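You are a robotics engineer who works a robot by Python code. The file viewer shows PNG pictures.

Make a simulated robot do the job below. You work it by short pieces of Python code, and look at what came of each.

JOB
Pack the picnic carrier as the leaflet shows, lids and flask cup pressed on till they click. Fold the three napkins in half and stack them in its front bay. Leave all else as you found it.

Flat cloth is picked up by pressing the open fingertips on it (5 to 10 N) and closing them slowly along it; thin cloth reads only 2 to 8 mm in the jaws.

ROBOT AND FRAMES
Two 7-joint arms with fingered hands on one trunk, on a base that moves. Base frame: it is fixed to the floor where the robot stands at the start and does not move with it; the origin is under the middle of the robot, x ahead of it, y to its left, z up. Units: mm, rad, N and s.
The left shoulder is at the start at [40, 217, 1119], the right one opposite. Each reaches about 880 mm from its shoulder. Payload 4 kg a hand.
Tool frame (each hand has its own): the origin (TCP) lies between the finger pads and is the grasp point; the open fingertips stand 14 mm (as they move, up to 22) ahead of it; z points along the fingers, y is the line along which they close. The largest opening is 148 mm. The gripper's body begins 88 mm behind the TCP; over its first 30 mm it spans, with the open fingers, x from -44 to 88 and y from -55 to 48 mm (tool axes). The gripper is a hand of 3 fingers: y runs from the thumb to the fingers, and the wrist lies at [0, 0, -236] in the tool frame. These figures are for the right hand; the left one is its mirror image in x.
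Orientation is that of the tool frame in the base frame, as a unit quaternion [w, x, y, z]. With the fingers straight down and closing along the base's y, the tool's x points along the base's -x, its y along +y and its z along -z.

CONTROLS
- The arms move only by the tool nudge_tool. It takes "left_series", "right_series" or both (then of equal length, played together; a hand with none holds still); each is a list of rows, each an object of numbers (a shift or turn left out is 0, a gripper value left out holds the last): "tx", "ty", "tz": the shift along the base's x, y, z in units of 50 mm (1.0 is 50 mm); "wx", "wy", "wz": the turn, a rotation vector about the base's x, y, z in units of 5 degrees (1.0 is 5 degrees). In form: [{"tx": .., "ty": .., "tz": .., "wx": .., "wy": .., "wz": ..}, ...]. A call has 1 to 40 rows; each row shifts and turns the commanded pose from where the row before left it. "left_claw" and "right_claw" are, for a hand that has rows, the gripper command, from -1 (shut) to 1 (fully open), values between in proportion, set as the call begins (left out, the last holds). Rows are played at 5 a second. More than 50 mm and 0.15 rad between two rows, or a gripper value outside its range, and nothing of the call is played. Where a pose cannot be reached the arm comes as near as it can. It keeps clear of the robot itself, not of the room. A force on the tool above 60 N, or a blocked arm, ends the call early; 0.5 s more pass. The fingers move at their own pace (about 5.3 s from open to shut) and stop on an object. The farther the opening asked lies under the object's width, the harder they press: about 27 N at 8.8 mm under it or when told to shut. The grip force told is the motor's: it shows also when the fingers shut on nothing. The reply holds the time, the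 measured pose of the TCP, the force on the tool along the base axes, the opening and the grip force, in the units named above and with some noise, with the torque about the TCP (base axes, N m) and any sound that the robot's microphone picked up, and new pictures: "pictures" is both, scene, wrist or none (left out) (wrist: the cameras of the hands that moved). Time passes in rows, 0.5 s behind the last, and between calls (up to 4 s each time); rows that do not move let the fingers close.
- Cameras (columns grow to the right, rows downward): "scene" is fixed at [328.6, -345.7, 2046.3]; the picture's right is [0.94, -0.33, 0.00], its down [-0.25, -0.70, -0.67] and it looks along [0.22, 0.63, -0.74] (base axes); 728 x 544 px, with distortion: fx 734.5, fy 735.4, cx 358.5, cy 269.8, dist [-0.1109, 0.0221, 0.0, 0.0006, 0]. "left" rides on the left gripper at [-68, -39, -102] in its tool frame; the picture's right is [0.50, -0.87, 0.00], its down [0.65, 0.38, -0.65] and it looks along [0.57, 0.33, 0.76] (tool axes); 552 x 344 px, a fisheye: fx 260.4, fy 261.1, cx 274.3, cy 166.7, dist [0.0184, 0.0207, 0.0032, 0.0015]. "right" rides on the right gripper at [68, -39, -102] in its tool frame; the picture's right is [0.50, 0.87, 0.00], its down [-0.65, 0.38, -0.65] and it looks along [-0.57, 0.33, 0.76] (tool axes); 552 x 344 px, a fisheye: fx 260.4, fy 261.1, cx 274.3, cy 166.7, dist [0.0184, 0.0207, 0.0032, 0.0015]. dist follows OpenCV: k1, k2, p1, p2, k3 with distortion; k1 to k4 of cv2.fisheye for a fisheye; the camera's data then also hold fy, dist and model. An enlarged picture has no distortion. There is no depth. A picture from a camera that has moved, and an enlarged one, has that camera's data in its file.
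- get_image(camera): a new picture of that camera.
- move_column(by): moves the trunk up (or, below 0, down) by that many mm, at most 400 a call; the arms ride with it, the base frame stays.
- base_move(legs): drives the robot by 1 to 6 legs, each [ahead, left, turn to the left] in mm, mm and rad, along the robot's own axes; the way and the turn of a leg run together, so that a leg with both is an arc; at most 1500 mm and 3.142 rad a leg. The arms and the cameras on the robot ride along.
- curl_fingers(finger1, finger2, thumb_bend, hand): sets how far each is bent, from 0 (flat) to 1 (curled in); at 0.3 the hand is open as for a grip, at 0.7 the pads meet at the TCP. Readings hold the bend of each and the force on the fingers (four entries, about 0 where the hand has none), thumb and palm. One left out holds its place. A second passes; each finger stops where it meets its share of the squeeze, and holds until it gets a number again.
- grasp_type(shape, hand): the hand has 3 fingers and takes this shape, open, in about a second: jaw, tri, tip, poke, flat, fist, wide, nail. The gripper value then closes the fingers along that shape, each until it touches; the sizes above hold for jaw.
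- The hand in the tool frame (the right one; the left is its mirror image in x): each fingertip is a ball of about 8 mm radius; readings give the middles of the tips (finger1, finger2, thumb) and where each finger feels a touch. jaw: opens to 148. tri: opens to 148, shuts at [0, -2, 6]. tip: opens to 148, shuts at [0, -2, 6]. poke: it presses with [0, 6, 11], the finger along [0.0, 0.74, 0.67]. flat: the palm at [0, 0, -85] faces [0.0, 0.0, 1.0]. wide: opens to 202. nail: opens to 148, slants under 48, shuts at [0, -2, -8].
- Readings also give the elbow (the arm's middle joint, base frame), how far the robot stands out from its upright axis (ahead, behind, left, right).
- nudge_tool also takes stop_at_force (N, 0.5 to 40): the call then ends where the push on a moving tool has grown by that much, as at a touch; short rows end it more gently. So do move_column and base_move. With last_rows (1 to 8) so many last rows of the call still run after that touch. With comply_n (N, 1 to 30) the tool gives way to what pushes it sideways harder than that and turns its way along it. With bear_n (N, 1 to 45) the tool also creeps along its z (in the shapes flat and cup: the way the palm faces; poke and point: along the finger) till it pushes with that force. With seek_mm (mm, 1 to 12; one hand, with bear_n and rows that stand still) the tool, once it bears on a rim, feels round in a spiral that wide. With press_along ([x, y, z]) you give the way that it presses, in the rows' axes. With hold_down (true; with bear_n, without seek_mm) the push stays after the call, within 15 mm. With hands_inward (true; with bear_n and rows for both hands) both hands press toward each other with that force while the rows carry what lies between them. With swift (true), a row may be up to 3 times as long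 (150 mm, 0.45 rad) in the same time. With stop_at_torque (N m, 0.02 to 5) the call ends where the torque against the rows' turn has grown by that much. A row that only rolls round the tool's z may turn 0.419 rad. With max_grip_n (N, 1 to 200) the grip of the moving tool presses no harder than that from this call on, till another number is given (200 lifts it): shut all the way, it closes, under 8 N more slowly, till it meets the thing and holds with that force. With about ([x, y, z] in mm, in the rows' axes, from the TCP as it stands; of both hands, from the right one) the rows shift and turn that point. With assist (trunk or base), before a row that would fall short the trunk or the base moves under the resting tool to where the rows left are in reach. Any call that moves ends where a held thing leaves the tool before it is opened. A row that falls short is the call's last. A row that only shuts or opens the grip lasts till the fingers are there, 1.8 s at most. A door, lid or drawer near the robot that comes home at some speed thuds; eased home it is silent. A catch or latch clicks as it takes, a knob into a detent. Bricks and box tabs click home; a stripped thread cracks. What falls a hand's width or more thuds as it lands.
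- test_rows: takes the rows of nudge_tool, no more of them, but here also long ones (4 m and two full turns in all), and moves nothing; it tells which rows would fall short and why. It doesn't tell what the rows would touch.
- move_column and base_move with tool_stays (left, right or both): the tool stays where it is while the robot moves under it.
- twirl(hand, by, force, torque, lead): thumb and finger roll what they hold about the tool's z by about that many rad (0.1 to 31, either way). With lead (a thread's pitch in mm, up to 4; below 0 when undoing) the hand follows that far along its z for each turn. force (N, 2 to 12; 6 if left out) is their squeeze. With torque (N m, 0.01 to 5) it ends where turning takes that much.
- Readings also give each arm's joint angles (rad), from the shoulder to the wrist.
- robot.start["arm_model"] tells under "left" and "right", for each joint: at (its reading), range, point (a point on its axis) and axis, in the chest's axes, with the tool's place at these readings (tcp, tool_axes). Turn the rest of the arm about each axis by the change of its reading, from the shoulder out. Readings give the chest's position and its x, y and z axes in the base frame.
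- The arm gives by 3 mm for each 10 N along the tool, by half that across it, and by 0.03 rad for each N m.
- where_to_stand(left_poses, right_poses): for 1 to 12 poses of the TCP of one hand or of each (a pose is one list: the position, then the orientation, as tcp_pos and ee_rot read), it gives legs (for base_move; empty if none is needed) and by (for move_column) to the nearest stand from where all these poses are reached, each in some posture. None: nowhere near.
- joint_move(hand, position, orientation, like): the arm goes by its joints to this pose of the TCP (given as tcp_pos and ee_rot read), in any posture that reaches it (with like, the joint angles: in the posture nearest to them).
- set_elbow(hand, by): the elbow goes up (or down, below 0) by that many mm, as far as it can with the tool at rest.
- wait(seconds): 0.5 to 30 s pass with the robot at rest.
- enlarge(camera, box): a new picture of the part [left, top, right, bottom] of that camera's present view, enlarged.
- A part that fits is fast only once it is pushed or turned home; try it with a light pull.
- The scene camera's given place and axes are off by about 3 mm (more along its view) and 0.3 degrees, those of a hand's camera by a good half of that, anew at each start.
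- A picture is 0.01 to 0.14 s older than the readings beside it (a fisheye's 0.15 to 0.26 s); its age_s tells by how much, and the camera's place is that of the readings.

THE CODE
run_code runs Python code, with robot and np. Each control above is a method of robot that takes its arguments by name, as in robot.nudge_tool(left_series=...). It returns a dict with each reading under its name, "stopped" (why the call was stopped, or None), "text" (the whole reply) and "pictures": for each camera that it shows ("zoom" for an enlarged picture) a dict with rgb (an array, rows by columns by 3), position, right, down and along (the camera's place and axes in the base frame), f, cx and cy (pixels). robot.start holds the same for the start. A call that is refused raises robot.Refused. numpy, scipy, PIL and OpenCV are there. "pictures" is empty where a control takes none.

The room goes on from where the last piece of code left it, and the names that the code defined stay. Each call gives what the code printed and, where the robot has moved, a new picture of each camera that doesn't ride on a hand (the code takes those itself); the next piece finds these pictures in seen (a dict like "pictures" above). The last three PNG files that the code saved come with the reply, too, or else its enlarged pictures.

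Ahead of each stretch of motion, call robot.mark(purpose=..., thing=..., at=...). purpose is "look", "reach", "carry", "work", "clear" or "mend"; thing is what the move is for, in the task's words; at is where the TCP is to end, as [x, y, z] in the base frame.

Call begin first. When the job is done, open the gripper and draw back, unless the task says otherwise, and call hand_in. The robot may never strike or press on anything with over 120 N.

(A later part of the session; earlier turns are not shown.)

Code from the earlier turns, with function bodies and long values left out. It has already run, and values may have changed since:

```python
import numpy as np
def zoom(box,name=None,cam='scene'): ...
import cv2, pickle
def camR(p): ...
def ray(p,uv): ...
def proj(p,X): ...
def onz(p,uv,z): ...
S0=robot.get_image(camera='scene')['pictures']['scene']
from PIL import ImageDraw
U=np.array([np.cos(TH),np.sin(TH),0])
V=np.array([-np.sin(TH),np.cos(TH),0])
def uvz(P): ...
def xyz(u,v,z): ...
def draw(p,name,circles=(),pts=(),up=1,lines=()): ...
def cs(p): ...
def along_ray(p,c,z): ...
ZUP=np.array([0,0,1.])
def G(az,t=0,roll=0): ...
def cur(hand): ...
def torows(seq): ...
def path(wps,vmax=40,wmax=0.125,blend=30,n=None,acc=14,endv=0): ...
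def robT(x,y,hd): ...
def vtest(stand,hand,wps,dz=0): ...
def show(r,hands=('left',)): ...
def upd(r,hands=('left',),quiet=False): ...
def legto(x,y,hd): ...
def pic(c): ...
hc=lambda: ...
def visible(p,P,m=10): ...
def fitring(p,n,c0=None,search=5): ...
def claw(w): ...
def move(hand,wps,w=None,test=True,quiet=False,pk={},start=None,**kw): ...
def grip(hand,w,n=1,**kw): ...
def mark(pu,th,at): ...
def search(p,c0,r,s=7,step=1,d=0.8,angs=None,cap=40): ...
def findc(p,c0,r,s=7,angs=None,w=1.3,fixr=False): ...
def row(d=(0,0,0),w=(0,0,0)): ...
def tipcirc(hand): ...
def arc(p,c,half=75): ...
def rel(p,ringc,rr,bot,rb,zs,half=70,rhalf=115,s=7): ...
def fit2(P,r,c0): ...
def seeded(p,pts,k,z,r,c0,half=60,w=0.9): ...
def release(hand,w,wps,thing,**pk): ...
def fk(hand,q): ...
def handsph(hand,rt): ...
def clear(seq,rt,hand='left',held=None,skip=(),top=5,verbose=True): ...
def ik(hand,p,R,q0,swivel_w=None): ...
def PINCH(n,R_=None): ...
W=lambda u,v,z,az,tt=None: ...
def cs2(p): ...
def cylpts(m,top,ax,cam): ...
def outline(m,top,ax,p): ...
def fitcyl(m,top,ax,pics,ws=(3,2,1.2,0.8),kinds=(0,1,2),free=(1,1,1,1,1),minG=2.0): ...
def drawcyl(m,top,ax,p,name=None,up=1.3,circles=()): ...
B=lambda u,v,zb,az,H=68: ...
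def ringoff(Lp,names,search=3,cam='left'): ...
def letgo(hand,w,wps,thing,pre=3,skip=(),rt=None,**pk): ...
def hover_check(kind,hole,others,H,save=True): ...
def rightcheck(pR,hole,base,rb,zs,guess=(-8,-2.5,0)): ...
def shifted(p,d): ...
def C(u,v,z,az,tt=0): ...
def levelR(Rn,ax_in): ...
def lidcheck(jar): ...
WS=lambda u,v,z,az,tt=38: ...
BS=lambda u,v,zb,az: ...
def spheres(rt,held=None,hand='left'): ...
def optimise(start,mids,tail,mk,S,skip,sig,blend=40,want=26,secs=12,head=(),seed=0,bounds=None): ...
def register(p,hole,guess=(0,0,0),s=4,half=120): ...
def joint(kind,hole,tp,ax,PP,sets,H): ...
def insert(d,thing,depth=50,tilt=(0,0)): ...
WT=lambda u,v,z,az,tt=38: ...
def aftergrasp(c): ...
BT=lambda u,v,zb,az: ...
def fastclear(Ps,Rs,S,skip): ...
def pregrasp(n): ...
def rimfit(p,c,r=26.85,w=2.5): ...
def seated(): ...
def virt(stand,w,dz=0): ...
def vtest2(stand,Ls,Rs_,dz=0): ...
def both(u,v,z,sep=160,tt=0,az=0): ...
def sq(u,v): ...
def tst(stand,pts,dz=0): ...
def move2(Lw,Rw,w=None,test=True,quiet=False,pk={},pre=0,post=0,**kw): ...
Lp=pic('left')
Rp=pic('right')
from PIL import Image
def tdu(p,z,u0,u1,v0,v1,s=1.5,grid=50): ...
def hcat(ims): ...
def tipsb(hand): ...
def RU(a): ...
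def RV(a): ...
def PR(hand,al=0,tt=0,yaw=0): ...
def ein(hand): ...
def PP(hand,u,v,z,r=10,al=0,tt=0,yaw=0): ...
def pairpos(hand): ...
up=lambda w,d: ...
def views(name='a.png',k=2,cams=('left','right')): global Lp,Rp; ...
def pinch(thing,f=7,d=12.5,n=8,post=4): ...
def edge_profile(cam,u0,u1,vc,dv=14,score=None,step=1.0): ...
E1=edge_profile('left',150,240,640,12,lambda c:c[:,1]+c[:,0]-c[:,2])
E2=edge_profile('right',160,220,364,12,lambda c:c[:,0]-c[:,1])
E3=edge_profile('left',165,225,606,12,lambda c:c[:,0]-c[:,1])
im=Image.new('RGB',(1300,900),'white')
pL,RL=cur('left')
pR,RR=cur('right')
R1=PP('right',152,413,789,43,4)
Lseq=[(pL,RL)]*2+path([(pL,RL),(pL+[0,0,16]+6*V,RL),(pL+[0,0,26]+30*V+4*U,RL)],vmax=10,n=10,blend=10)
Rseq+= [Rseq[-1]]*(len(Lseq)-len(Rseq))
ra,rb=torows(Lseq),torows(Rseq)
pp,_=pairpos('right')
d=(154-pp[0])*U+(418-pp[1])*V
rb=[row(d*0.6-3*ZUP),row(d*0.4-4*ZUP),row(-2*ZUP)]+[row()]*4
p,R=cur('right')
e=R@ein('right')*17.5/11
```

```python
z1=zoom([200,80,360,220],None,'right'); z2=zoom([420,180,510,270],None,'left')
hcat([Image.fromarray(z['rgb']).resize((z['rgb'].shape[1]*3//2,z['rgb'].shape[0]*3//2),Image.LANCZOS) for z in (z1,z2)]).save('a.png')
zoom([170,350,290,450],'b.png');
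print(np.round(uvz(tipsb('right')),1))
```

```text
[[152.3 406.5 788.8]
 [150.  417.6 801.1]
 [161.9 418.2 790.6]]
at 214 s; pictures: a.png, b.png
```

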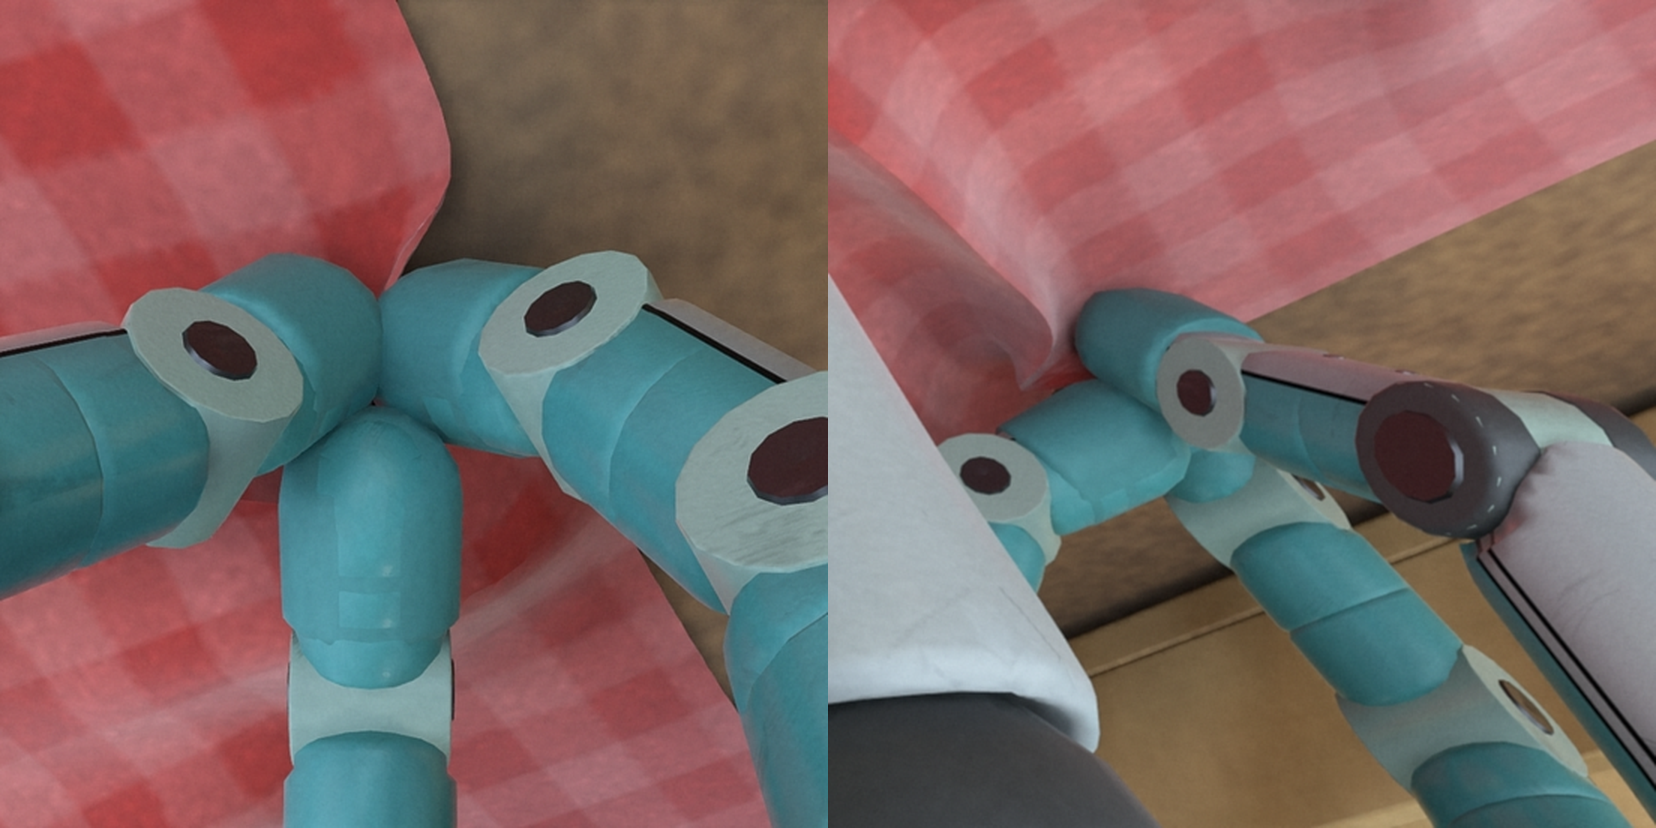

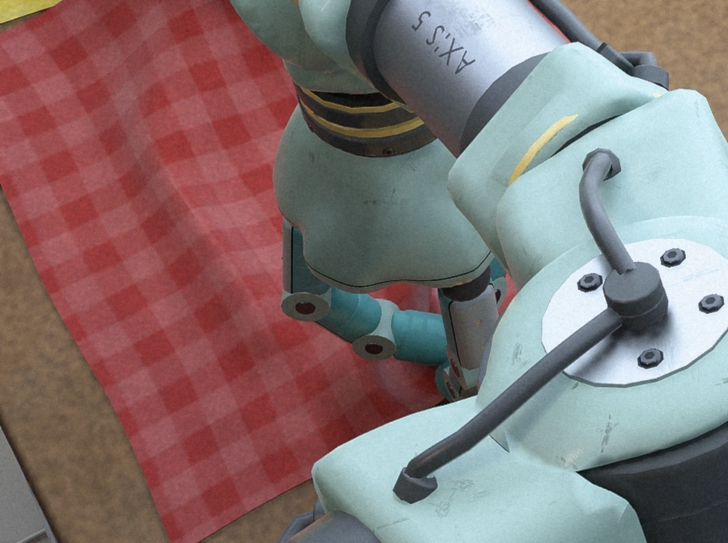

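```python
pR,RR=cur('right')
mark('work','red napkin',pR+[0,0,30])
r=upd(robot.nudge_tool(right_series=torows(path([(pR,RR),(pR+[0,0,32],RR)],vmax=9,acc=6))),('right',))
views()
z1=zoom([200,80,360,220],None,'right'); z2=zoom([420,190,530,290],None,'left')
hcat([Image.fromarray(z['rgb']).resize((z['rgb'].shape[1]*3//2,z['rgb'].shape[0]*3//2),Image.LANCZOS) for z in (z1,z2)]).save('b.png')
```

```text
t 215.9 stopped: None
right uvz [154.4 414.5 826.2] F [0.2, 0.3, -0.3] T [-0.05, 0.01, -0.03] w 0.0 gf 27.0 bend [0.69, 0.73, 0.7] ff [0.0, 0.1, 0.1, 0.0, 0.0, 0.0]
  tips [[5.2, 8.6, 7.6], [-4.6, 5.7, -4.3], [0.5, -3.8, 7.1]] q [1.644, -0.047, -1.841, 1.634, -2.002, 1.634, 0.634] elbow [ 141.4  161.4 1139. ]
  extra {"right joints allow a turn about the tool's z of": [2.793, -3.665]}
at 216 s; pictures: scene, a.png, b.png
```

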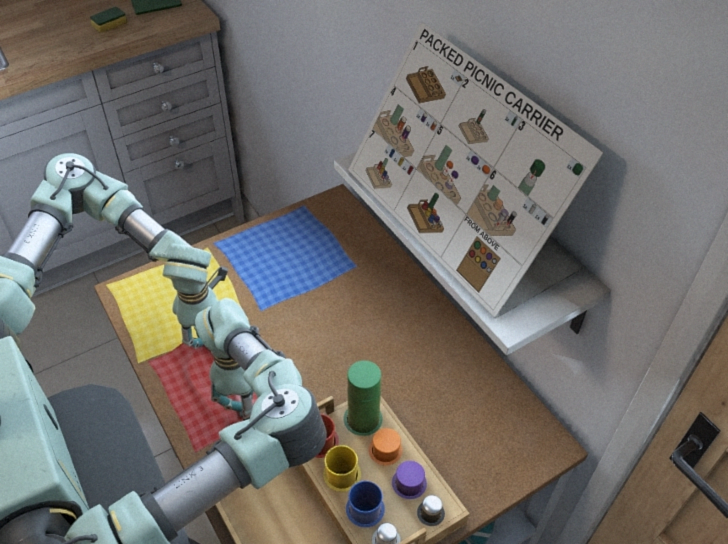

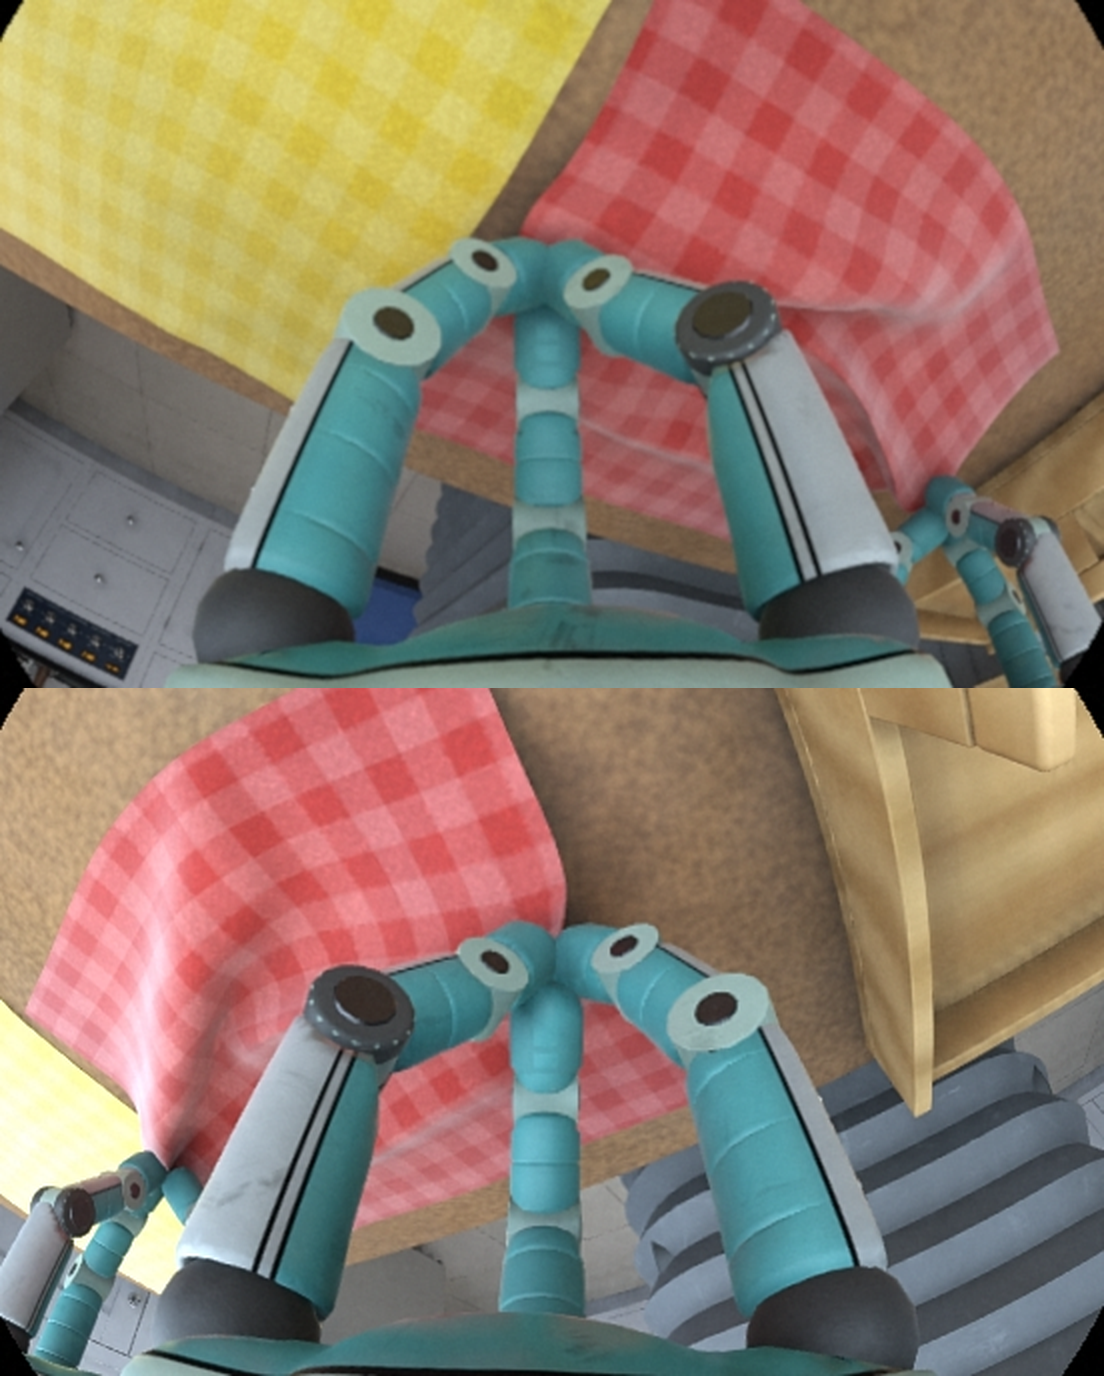

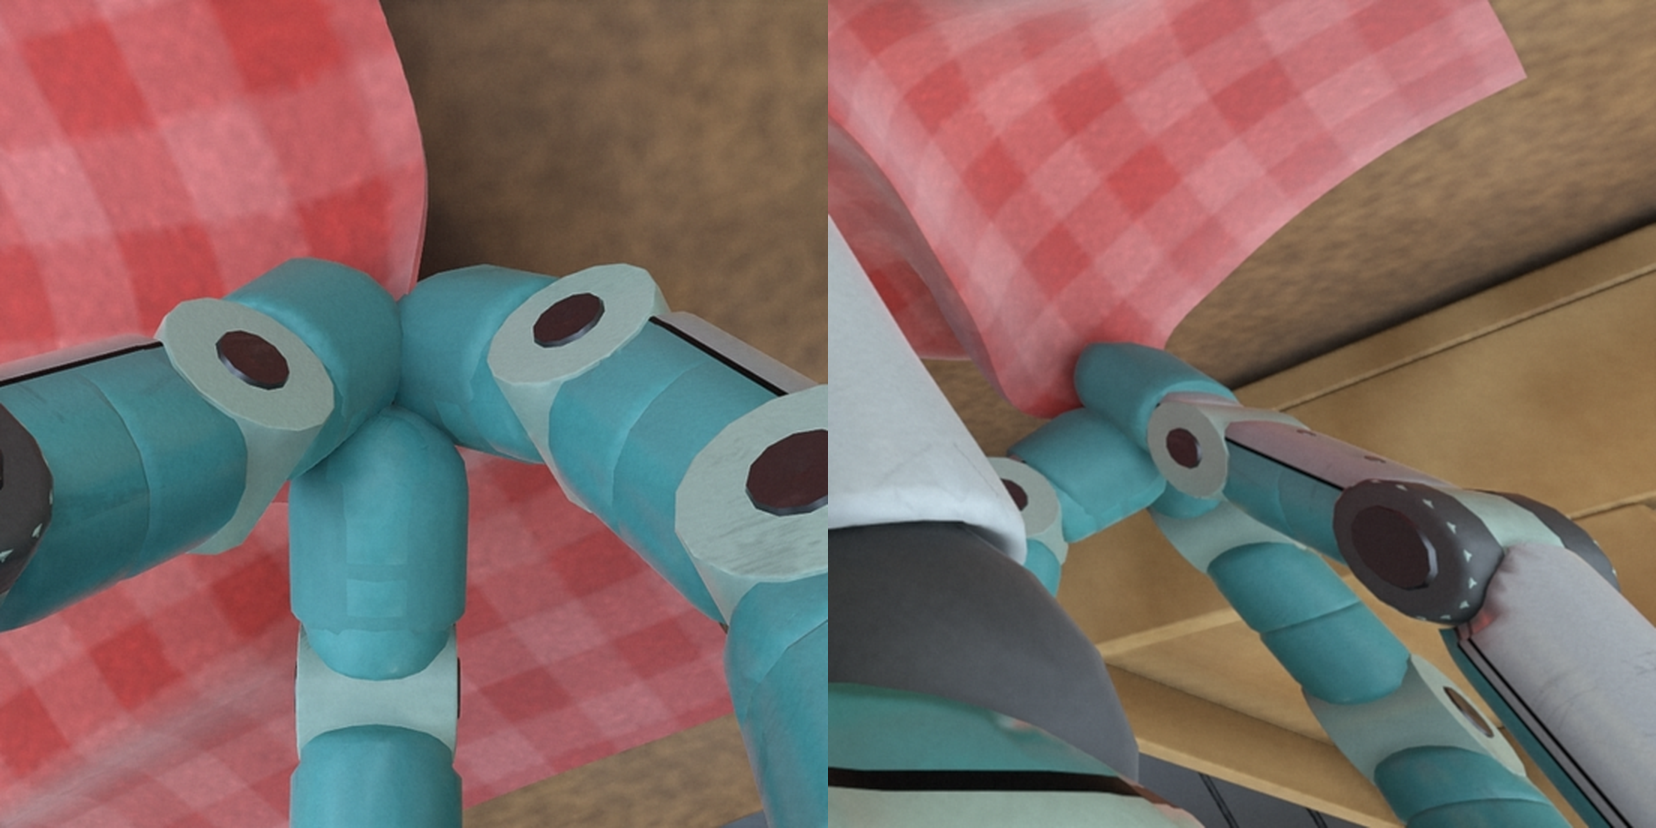

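```python
pL,RL=cur('left'); pR,RR=cur('right')
Lw=[(xyz(152,608,955),RL)]; Rw=[(xyz(153,404,955),RR)]
mark('work','red napkin',Lw[0][0])
r=move2(Lw,Rw,pk=dict(vmax=18,acc=7),post=2)
views()
zoom([130,280,350,480],'b.png');
```

```text
t 218.9 stopped: None
left uvz [152.2 608.5 954.7] F [0.0, -0.5, -0.3] T [0.08, 0.0, -0.02] w 0.0 gf 26.8 bend [0.7, 0.67, 0.7] ff [0.0, 0.0, 0.1, 0.0, 0.1, 0.0]
  tips [[-4.2, 3.1, 8.1], [10.1, 6.8, 7.1], [-0.4, -4.0, 6.2]] q [2.011, 0.946, -1.894, 2.121, -1.958, 1.864, 0.017] elbow [   3.6  829.4 1212. ]
right uvz [153.4 404.2 955.3] F [-0.1, 0.4, -0.7] T [-0.07, -0.07, -0.01] w 0.0 gf 27.7 bend [0.69, 0.73, 0.7] ff [0.0, 0.1, 0.0, 0.0, 0.0, 0.0]
  tips [[5.2, 8.6, 7.6], [-4.6, 5.7, -4.3], [0.5, -3.8, 7.1]] q [1.885, 0.003, -1.712, 1.66, -1.829, 1.791, 0.511] elbow [ 126.7  144.  1229. ]
  extra {'left_mean force': [0.02, -0.56, -0.11], 'right_mean force': [-0.21, 0.32, -0.47], "left joints allow a turn about the tool's z of": [2.967, -3.491], "right joints allow a turn about the tool's z of": [2.967, -3.491]}
at 220 s; pictures: scene, a.png, b.png
```

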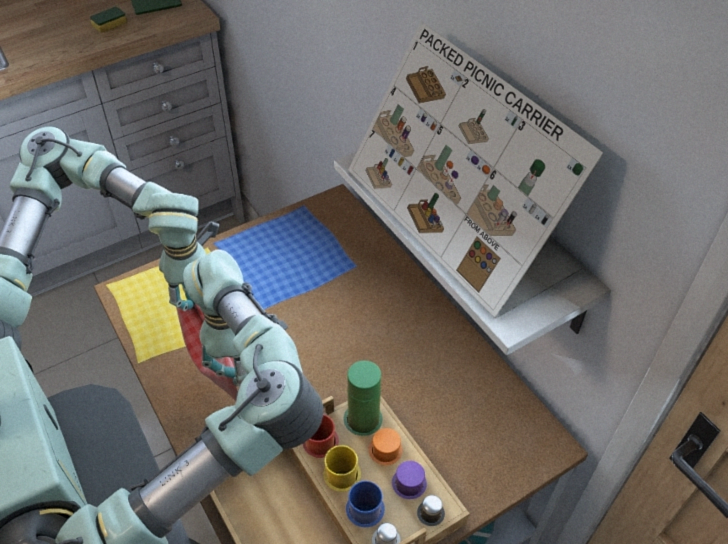

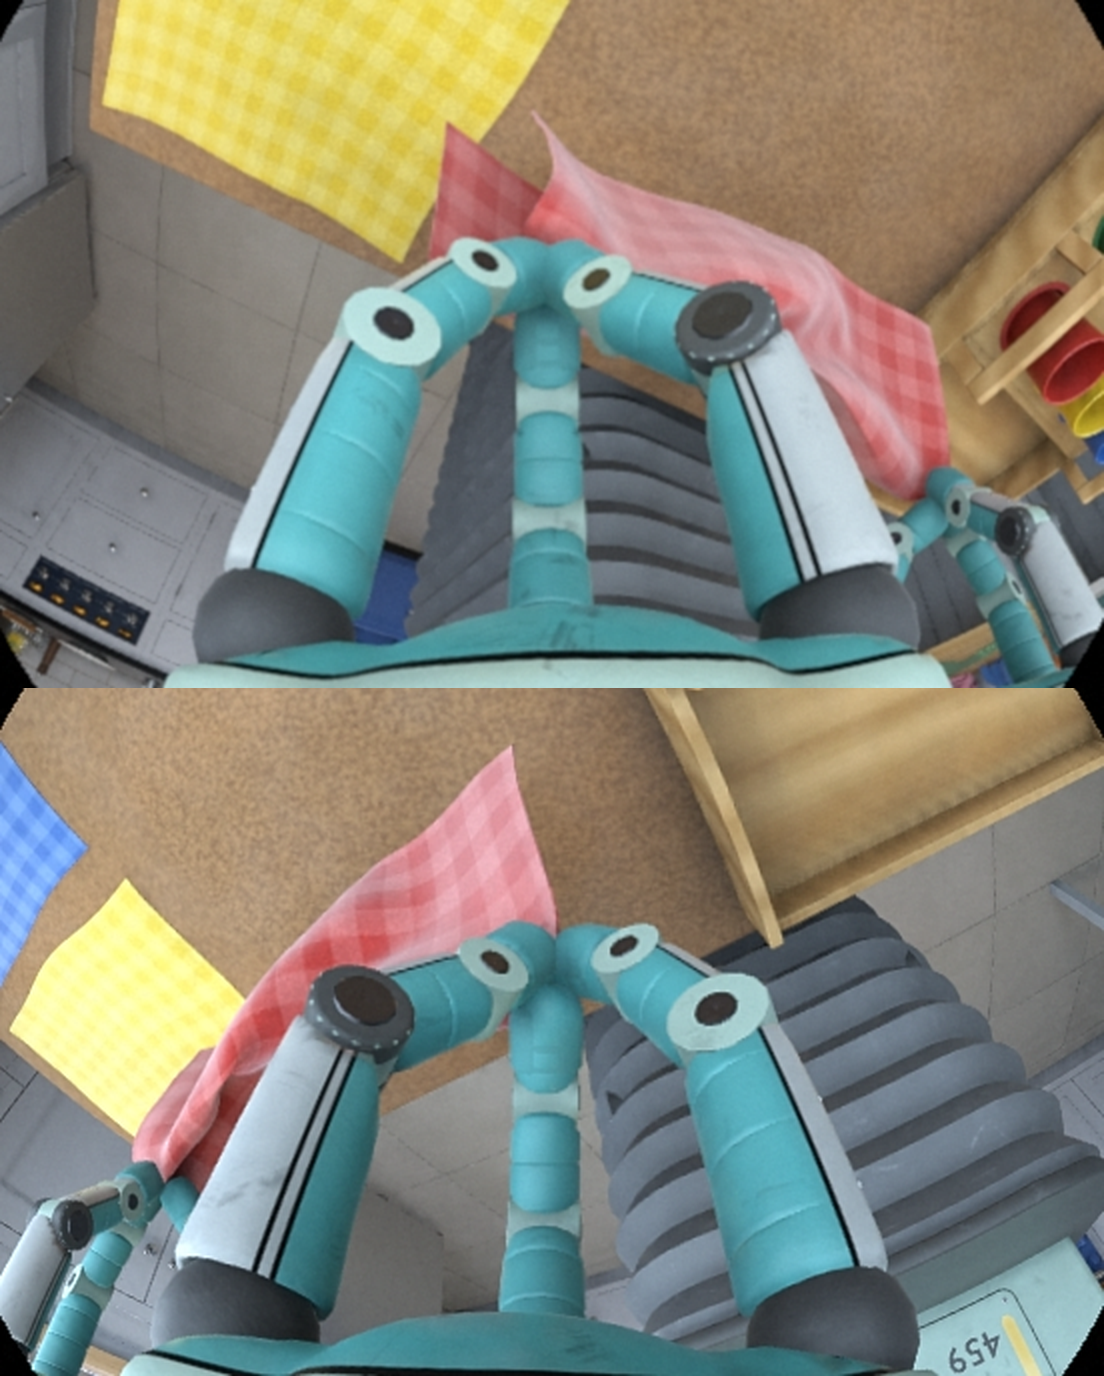

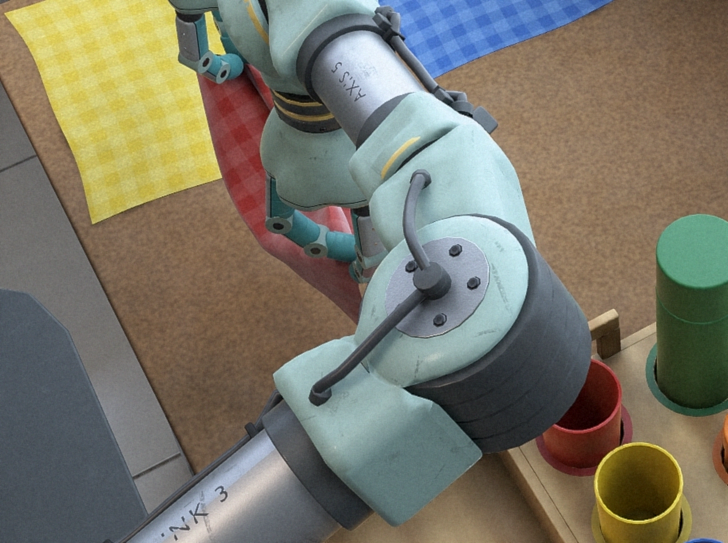

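```python
def closest(pa,ua,pb,ub):
    oa=np.array(pa['position'],float); ob=np.array(pb['position'],float); da=ray(pa,np.array([ua],float))[0]; db=ray(pb,np.array([ub],float))[0]
    t=np.linalg.lstsq(np.c_[da,-db],ob-oa,rcond=None)[0]; A=oa+t[0]*da; B=ob+t[1]*db
    return np.round(uvz((A+B)/2),1), round(np.linalg.norm(A-B),1)
hh=lambda x,y:((x+.5)/2-.5,(y+.5)/2-.5)
print('far right',closest(Lp,hh(929,324),Rp,hh(511,58)))
print('far left',closest(Lp,hh(533,110),Rp,hh(208,360)))
print(pairpos('left'),pairpos('right'))
for z in (850,840,830,820,810): print(z,np.round(uvz(onz(Lp,np.array([hh(448,122)]),z))),np.round(uvz(onz(Lp,np.array([hh(533,110)]),z))))
z1=zoom([200,40,330,150],None,'left'); z2=zoom([40,150,170,280],None,'right')
hcat([Image.fromarray(z['rgb']).resize((z['rgb'].shape[1]*3//2,z['rgb'].shape[0]*3//2),Image.LANCZOS) for z in (z1,z2)]).save('b.png')
z1=zoom([280,60,490,270],None,'left'); z2=zoom([90,10,300,220],None,'right')
hcat([Image.fromarray(z['rgb']).resize((z['rgb'].shape[1]*3//2,z['rgb'].shape[0]*3//2),Image.LANCZOS) for z in (z1,z2)]).save('a.png')
```

```text
far right (array([193.1, 389.2, 853.7]), np.float64(3.2))
far left (array([160.2, 627.9, 845.4]), np.float64(3.2))
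(array([148.5, 605.4, 947.8]), np.float64(15.089731607951151)) (array([151.5, 405.4, 953.8]), np.float64(15.691398917878544))
850 [141. 657. 850.] [163. 628. 850.]
840 [137. 657. 840.] [160. 628. 840.]
830 [134. 658. 830.] [158. 627. 830.]
820 [130. 659. 820.] [155. 627. 820.]
810 [126. 660. 810.] [152. 626. 810.]
at 220 s; pictures: b.png, a.png
```

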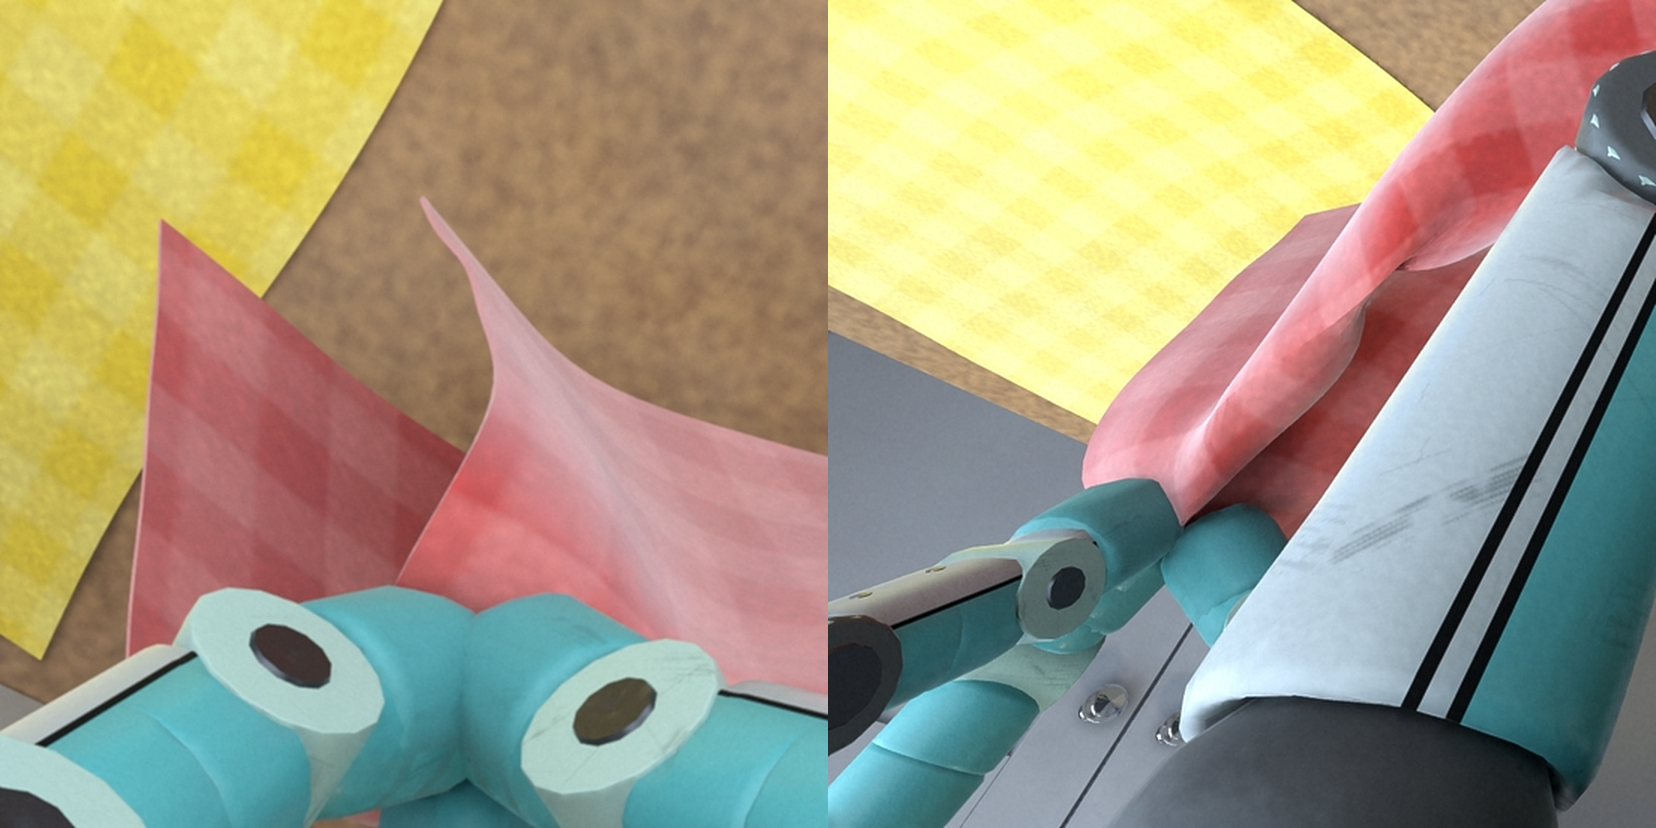

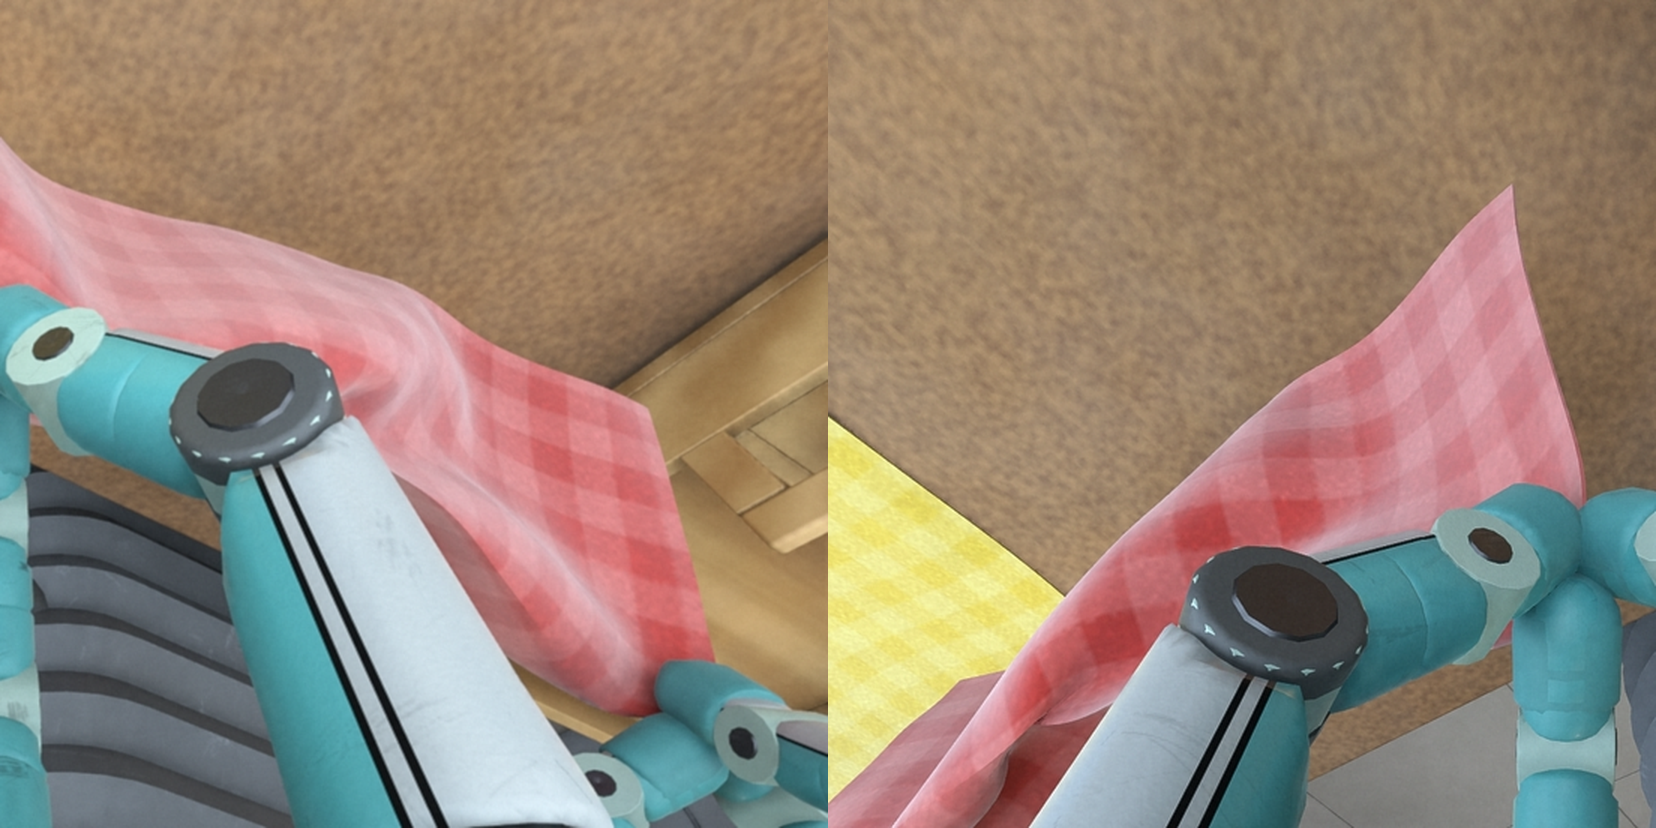

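```python
Sp=pic('scene'); z=zoom([165,290,265,410],None); zc=cs2(z)
pts=[onz(Lp,np.array([hh(448,122)]),zz) for zz in (850,835,820,805,790)]+[xyz(160.2,627.9,845.4),xyz(193,389,854),xyz(148.5,605.4,947.8)]
draw(zc,'a.png',pts=pts,up=1.8); print(np.round(proj(zc,np.array(pts))*1.8))
z1=zoom([205,50,285,130],None,'left')
a=z1['rgb'].astype(float); g=a[...,1]; g=np.clip((g-55)/(125-55),0,1)*255
Image.fromarray(g.astype(np.uint8)).resize((1104,1104),Image.LANCZOS).save('b.png')
```

```text
[[ 430.  212.]
 [ 418.  254.]
 [ 406.  295.]
 [ 394.  335.]
 [ 383.  375.]
 [ 546.  269.]
 [1068.  885.]
 [ 468.   91.]]
at 220 s; pictures: a.png, b.png
```

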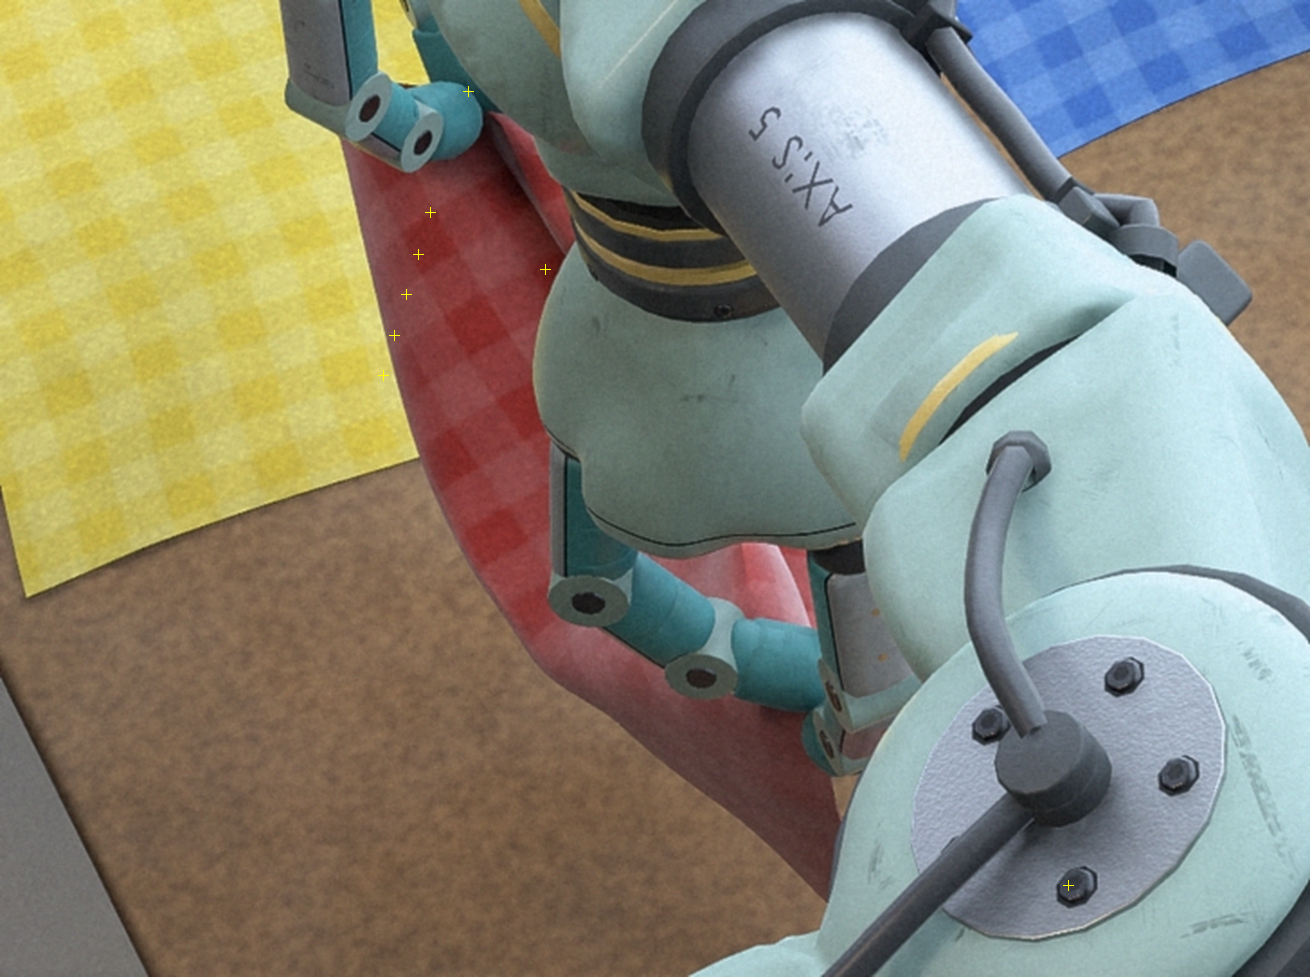

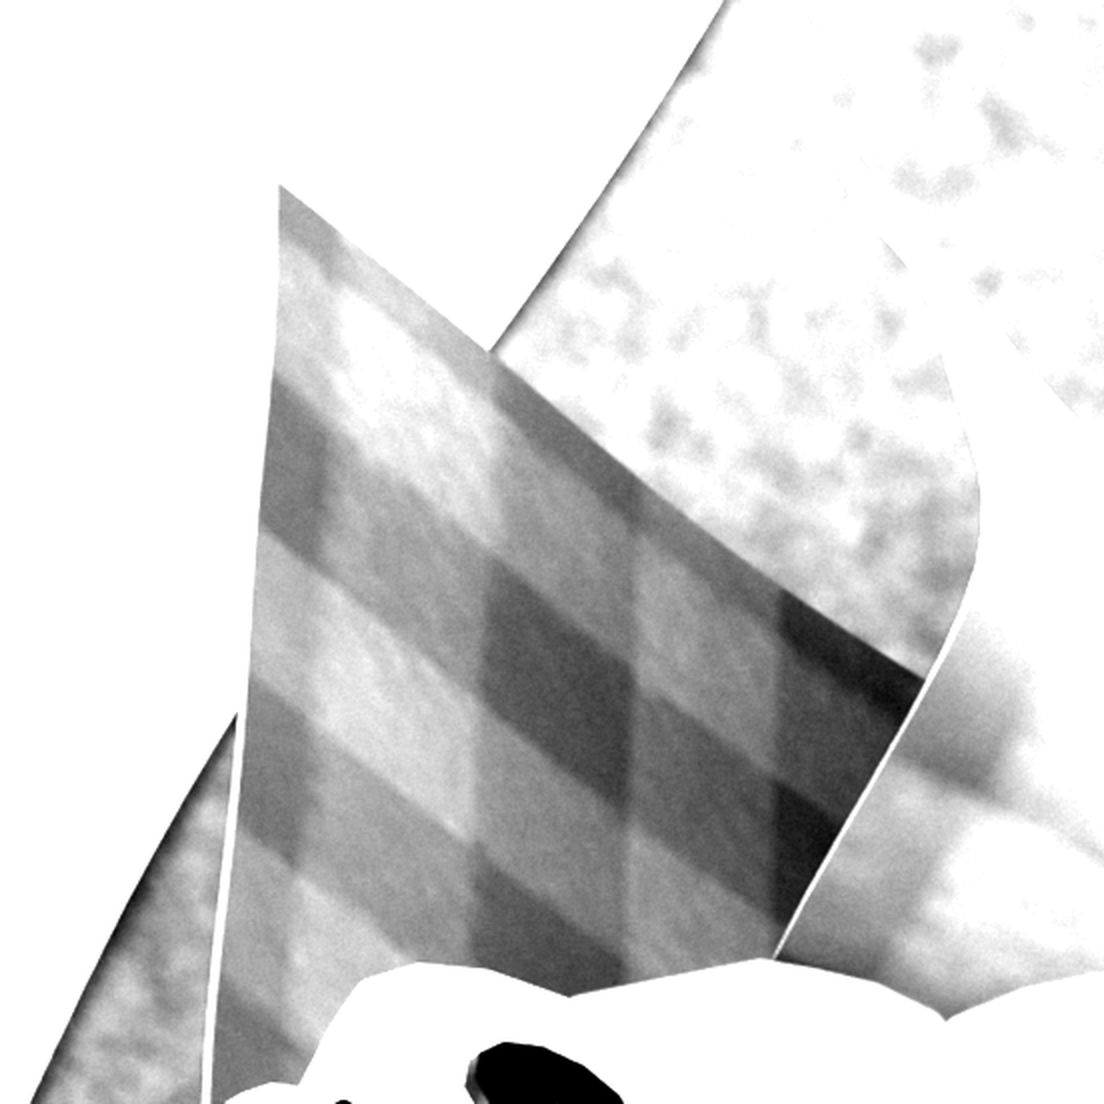

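```python
im=np.array(tdu(cs2(S0),781,30,270,380,600,4,0)).astype(float)[...,1]
for nm,pr in (('v',im[:250].mean(0)),('v',im[750:].mean(0)[200:]),('u',im[:,40:100].mean(1)[:350])):
    pr=pr-cv2.GaussianBlur(pr[None],(0,0),60)[0]; per=np.arange(18,30,.05); print(nm,per[np.argmax([abs((pr*np.hanning(len(pr))*np.exp(2j*np.pi*np.arange(len(pr))/4/p)).sum()) for p in per])])
ip=np.array([[340,285],[497,405],[638,523],[780,628],[327,428],[487,555],[634,672],[318,578],[477,700],[630,815],[308,722],[470,843],[298,870]],float)
ip=(ip+.5)/2-.5; op=np.array([[0,0],[1,0],[2,0],[3,0],[0,1],[1,1],[2,1],[0,2],[1,2],[2,2],[0,3],[1,3],[0,4]],float)*11.5
K=np.array([[z1['f'],0,z1['cx']],[0,z1['f'],z1['cy']],[0,0,1]])
ok,rv,tv,er=cv2.solvePnPGeneric(np.c_[op,np.zeros(len(op))],ip,K,None,flags=cv2.SOLVEPNP_IPPE)
for a,b,e in zip(rv,tv,er):
    Rm=cv2.Rodrigues(a)[0]; W=lambda q:uvz(np.array(z1['position'])+camR(z1).T@(Rm@np.array(q)+b.ravel()))
    print(e,np.round(W([-4.5,-4,0])),np.round(W([40,-4,0])),np.round(W([-4.5,50,0])))
```

```text
v 23.65000000000008
v 23.75000000000008
u 19.650000000000023
[4.3] [150. 654. 876.] [137. 614. 862.] [137. 641. 926.]
[7.7] [156. 655. 891.] [160. 616. 912.] [109. 639. 870.]
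at 220 s; pictures: none, as the robot has not moved
```

```python
pL,RL=cur('left'); pR,RR=cur('right')
Lw=[(xyz(145,570,995),RL),(xyz(150,330,995),RL),(xyz(172,275,968),RL)]
Rw=[(xyz(146,362,995),RR),(xyz(151,112,995),RR),(xyz(173,54,968),RR)]
fin=[(xyz(170,275,905),RL),(xyz(75,275,830),RL)],[(xyz(170,54,905),RR),(xyz(75,54,830),RR)]
print(robot.test_rows(left_series=torows([cur('left')]+Lw+fin[0]),right_series=torows([cur('right')]+Rw+fin[1]))['text'][:300])
mark('carry','red napkin',Lw[-1][0])
r=move2(Lw,Rw,pk=dict(vmax=28,acc=8,blend=40),post=1)
views()
z=zoom([170,380,390,544],'b.png');
```

```text
every row is in reach
left fingertips at the last pose, as now bent (base frame): [[322.0, 290.0, 822.0], [314.0, 278.0, 823.0], [328.0, 284.0, 824.0]]
right fingertips at the last pose, as now bent (base frame): [[365.0, 58.0, 822.0], [361.0, 68.0, 834.0], [371.0, 70.0, 823.0]]
t 224.9 stopped: None
left uvz [171.6 274.7 967.7] F [0.4, -0.8, 0.1] T [0.03, 0.05, 0.01] w 0.0 gf 26.6 bend [0.7, 0.67, 0.7] ff [0.0, 0.0, 0.1, 0.1, 0.0, 0.0]
  tips [[-4.2, 3.1, 8.1], [10.1, 6.8, 7.1], [-0.4, -4.0, 6.2]] q [1.892, 0.054, -1.7, 1.628, -1.833, 1.822, 0.449] elbow [ 130.9  537.8 1231. ]
right uvz [173.6  53.9 967.5] F [-0.4, 0.7, 0.1] T [0.02, -0.06, -0.02] w 0.0 gf 26.9 bend [0.69, 0.73, 0.7] ff [0.0, 0.1, 0.0, 0.1, 0.1, 0.0]
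  tips [[5.2, 8.6, 7.6], [-4.6, 5.7, -4.3], [0.5, -3.8, 7.1]] q [2.056, 0.892, -1.939, 2.009, -1.922, 1.848, -0.077] elbow [   1.6 -150.2 1227. ]
  extra {"left joints allow a turn about the tool's z of": [3.316, -3.142], "right joints allow a turn about the tool's z of": [3.665, -2.967]}
at 225 s; pictures: scene, a.png, b.png
```

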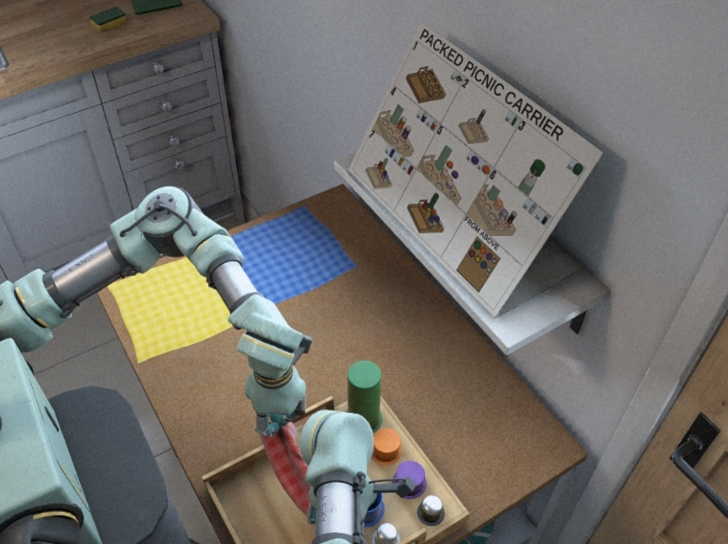

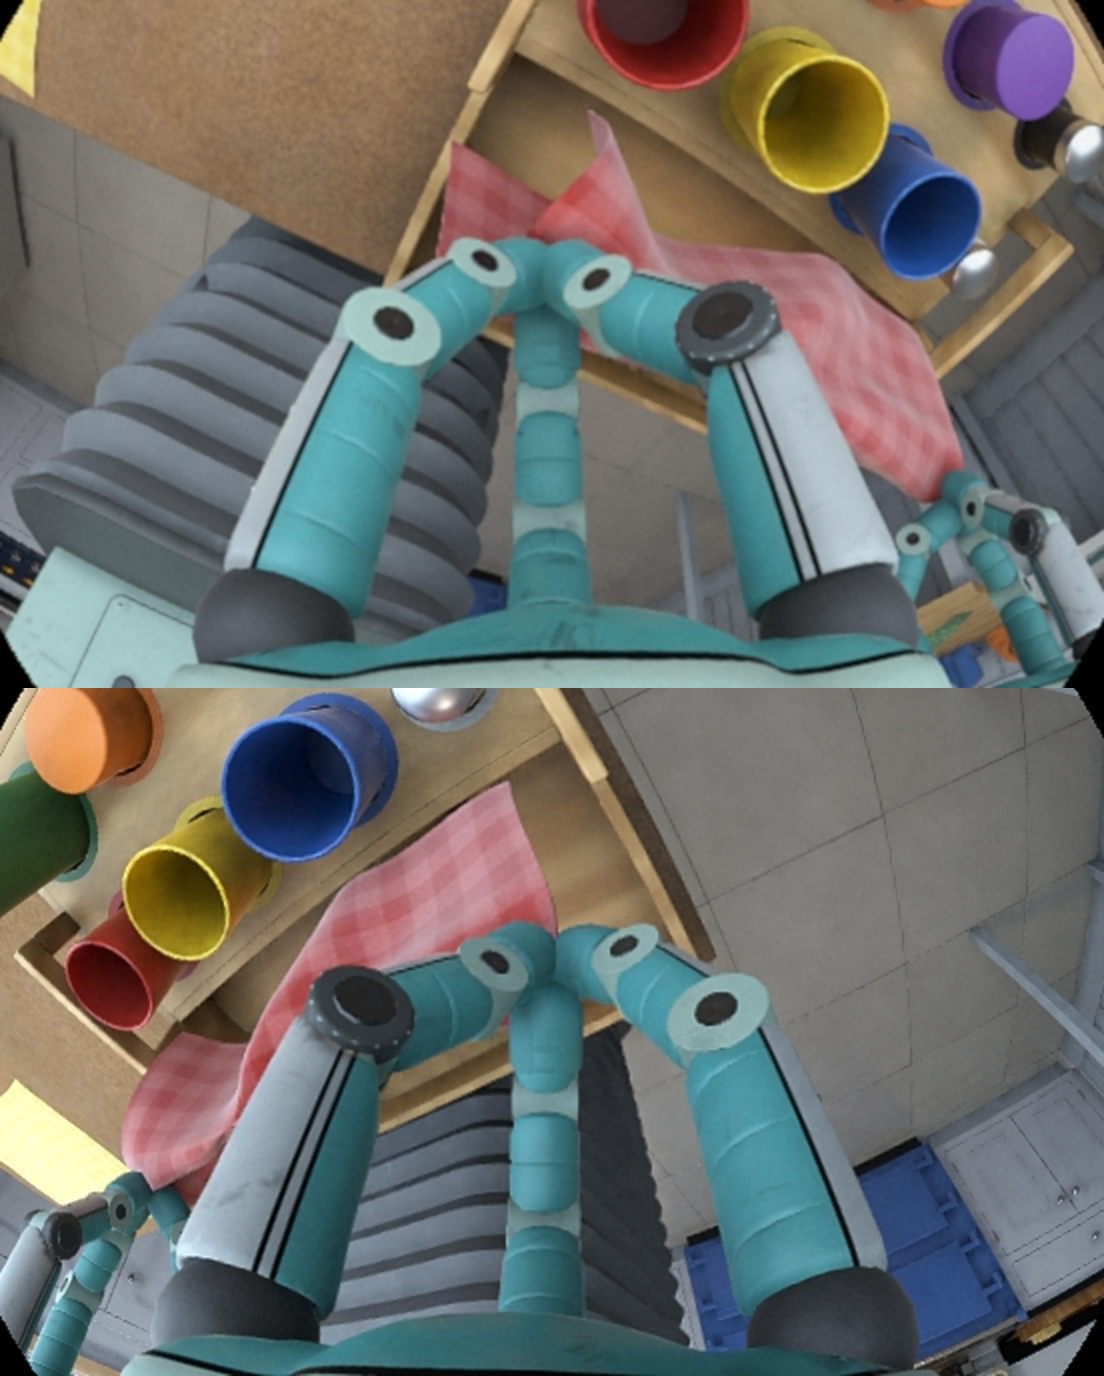

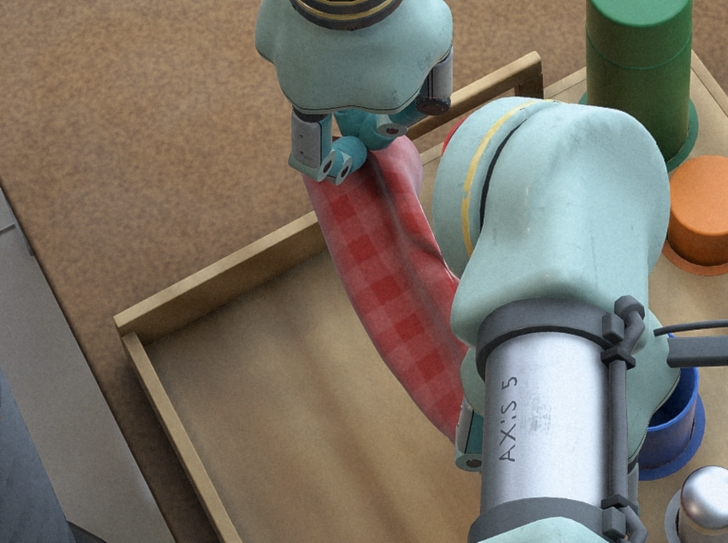

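```python
print('far right',closest(Lp,hh(912,325),Rp,hh(508,93)))
print('far left',closest(Lp,hh(590,110),Rp,hh(182,345)))
print('kink',closest(Lp,hh(828,256),Rp,hh(342,198)))
for z in (885,870,855,840): print(z,np.round(uvz(onz(Lp,np.array([hh(453,141)]),z))))
hcat([tdu(Lp,829,0,300,-10,350,2,20),tdu(Rp,829,0,300,-10,350,2,20)]).save('a.png')
```

```text
far right (array([201.5,  49. , 855.4]), np.float64(0.3))
far left (array([196.6, 274.7, 866.7]), np.float64(2.2))
kink (array([202.3, 136. , 858.9]), np.float64(2.6))
885 [163. 316. 885.]
870 [157. 316. 870.]
855 [151. 317. 855.]
840 [145. 318. 840.]
at 225 s; pictures: a.png
```

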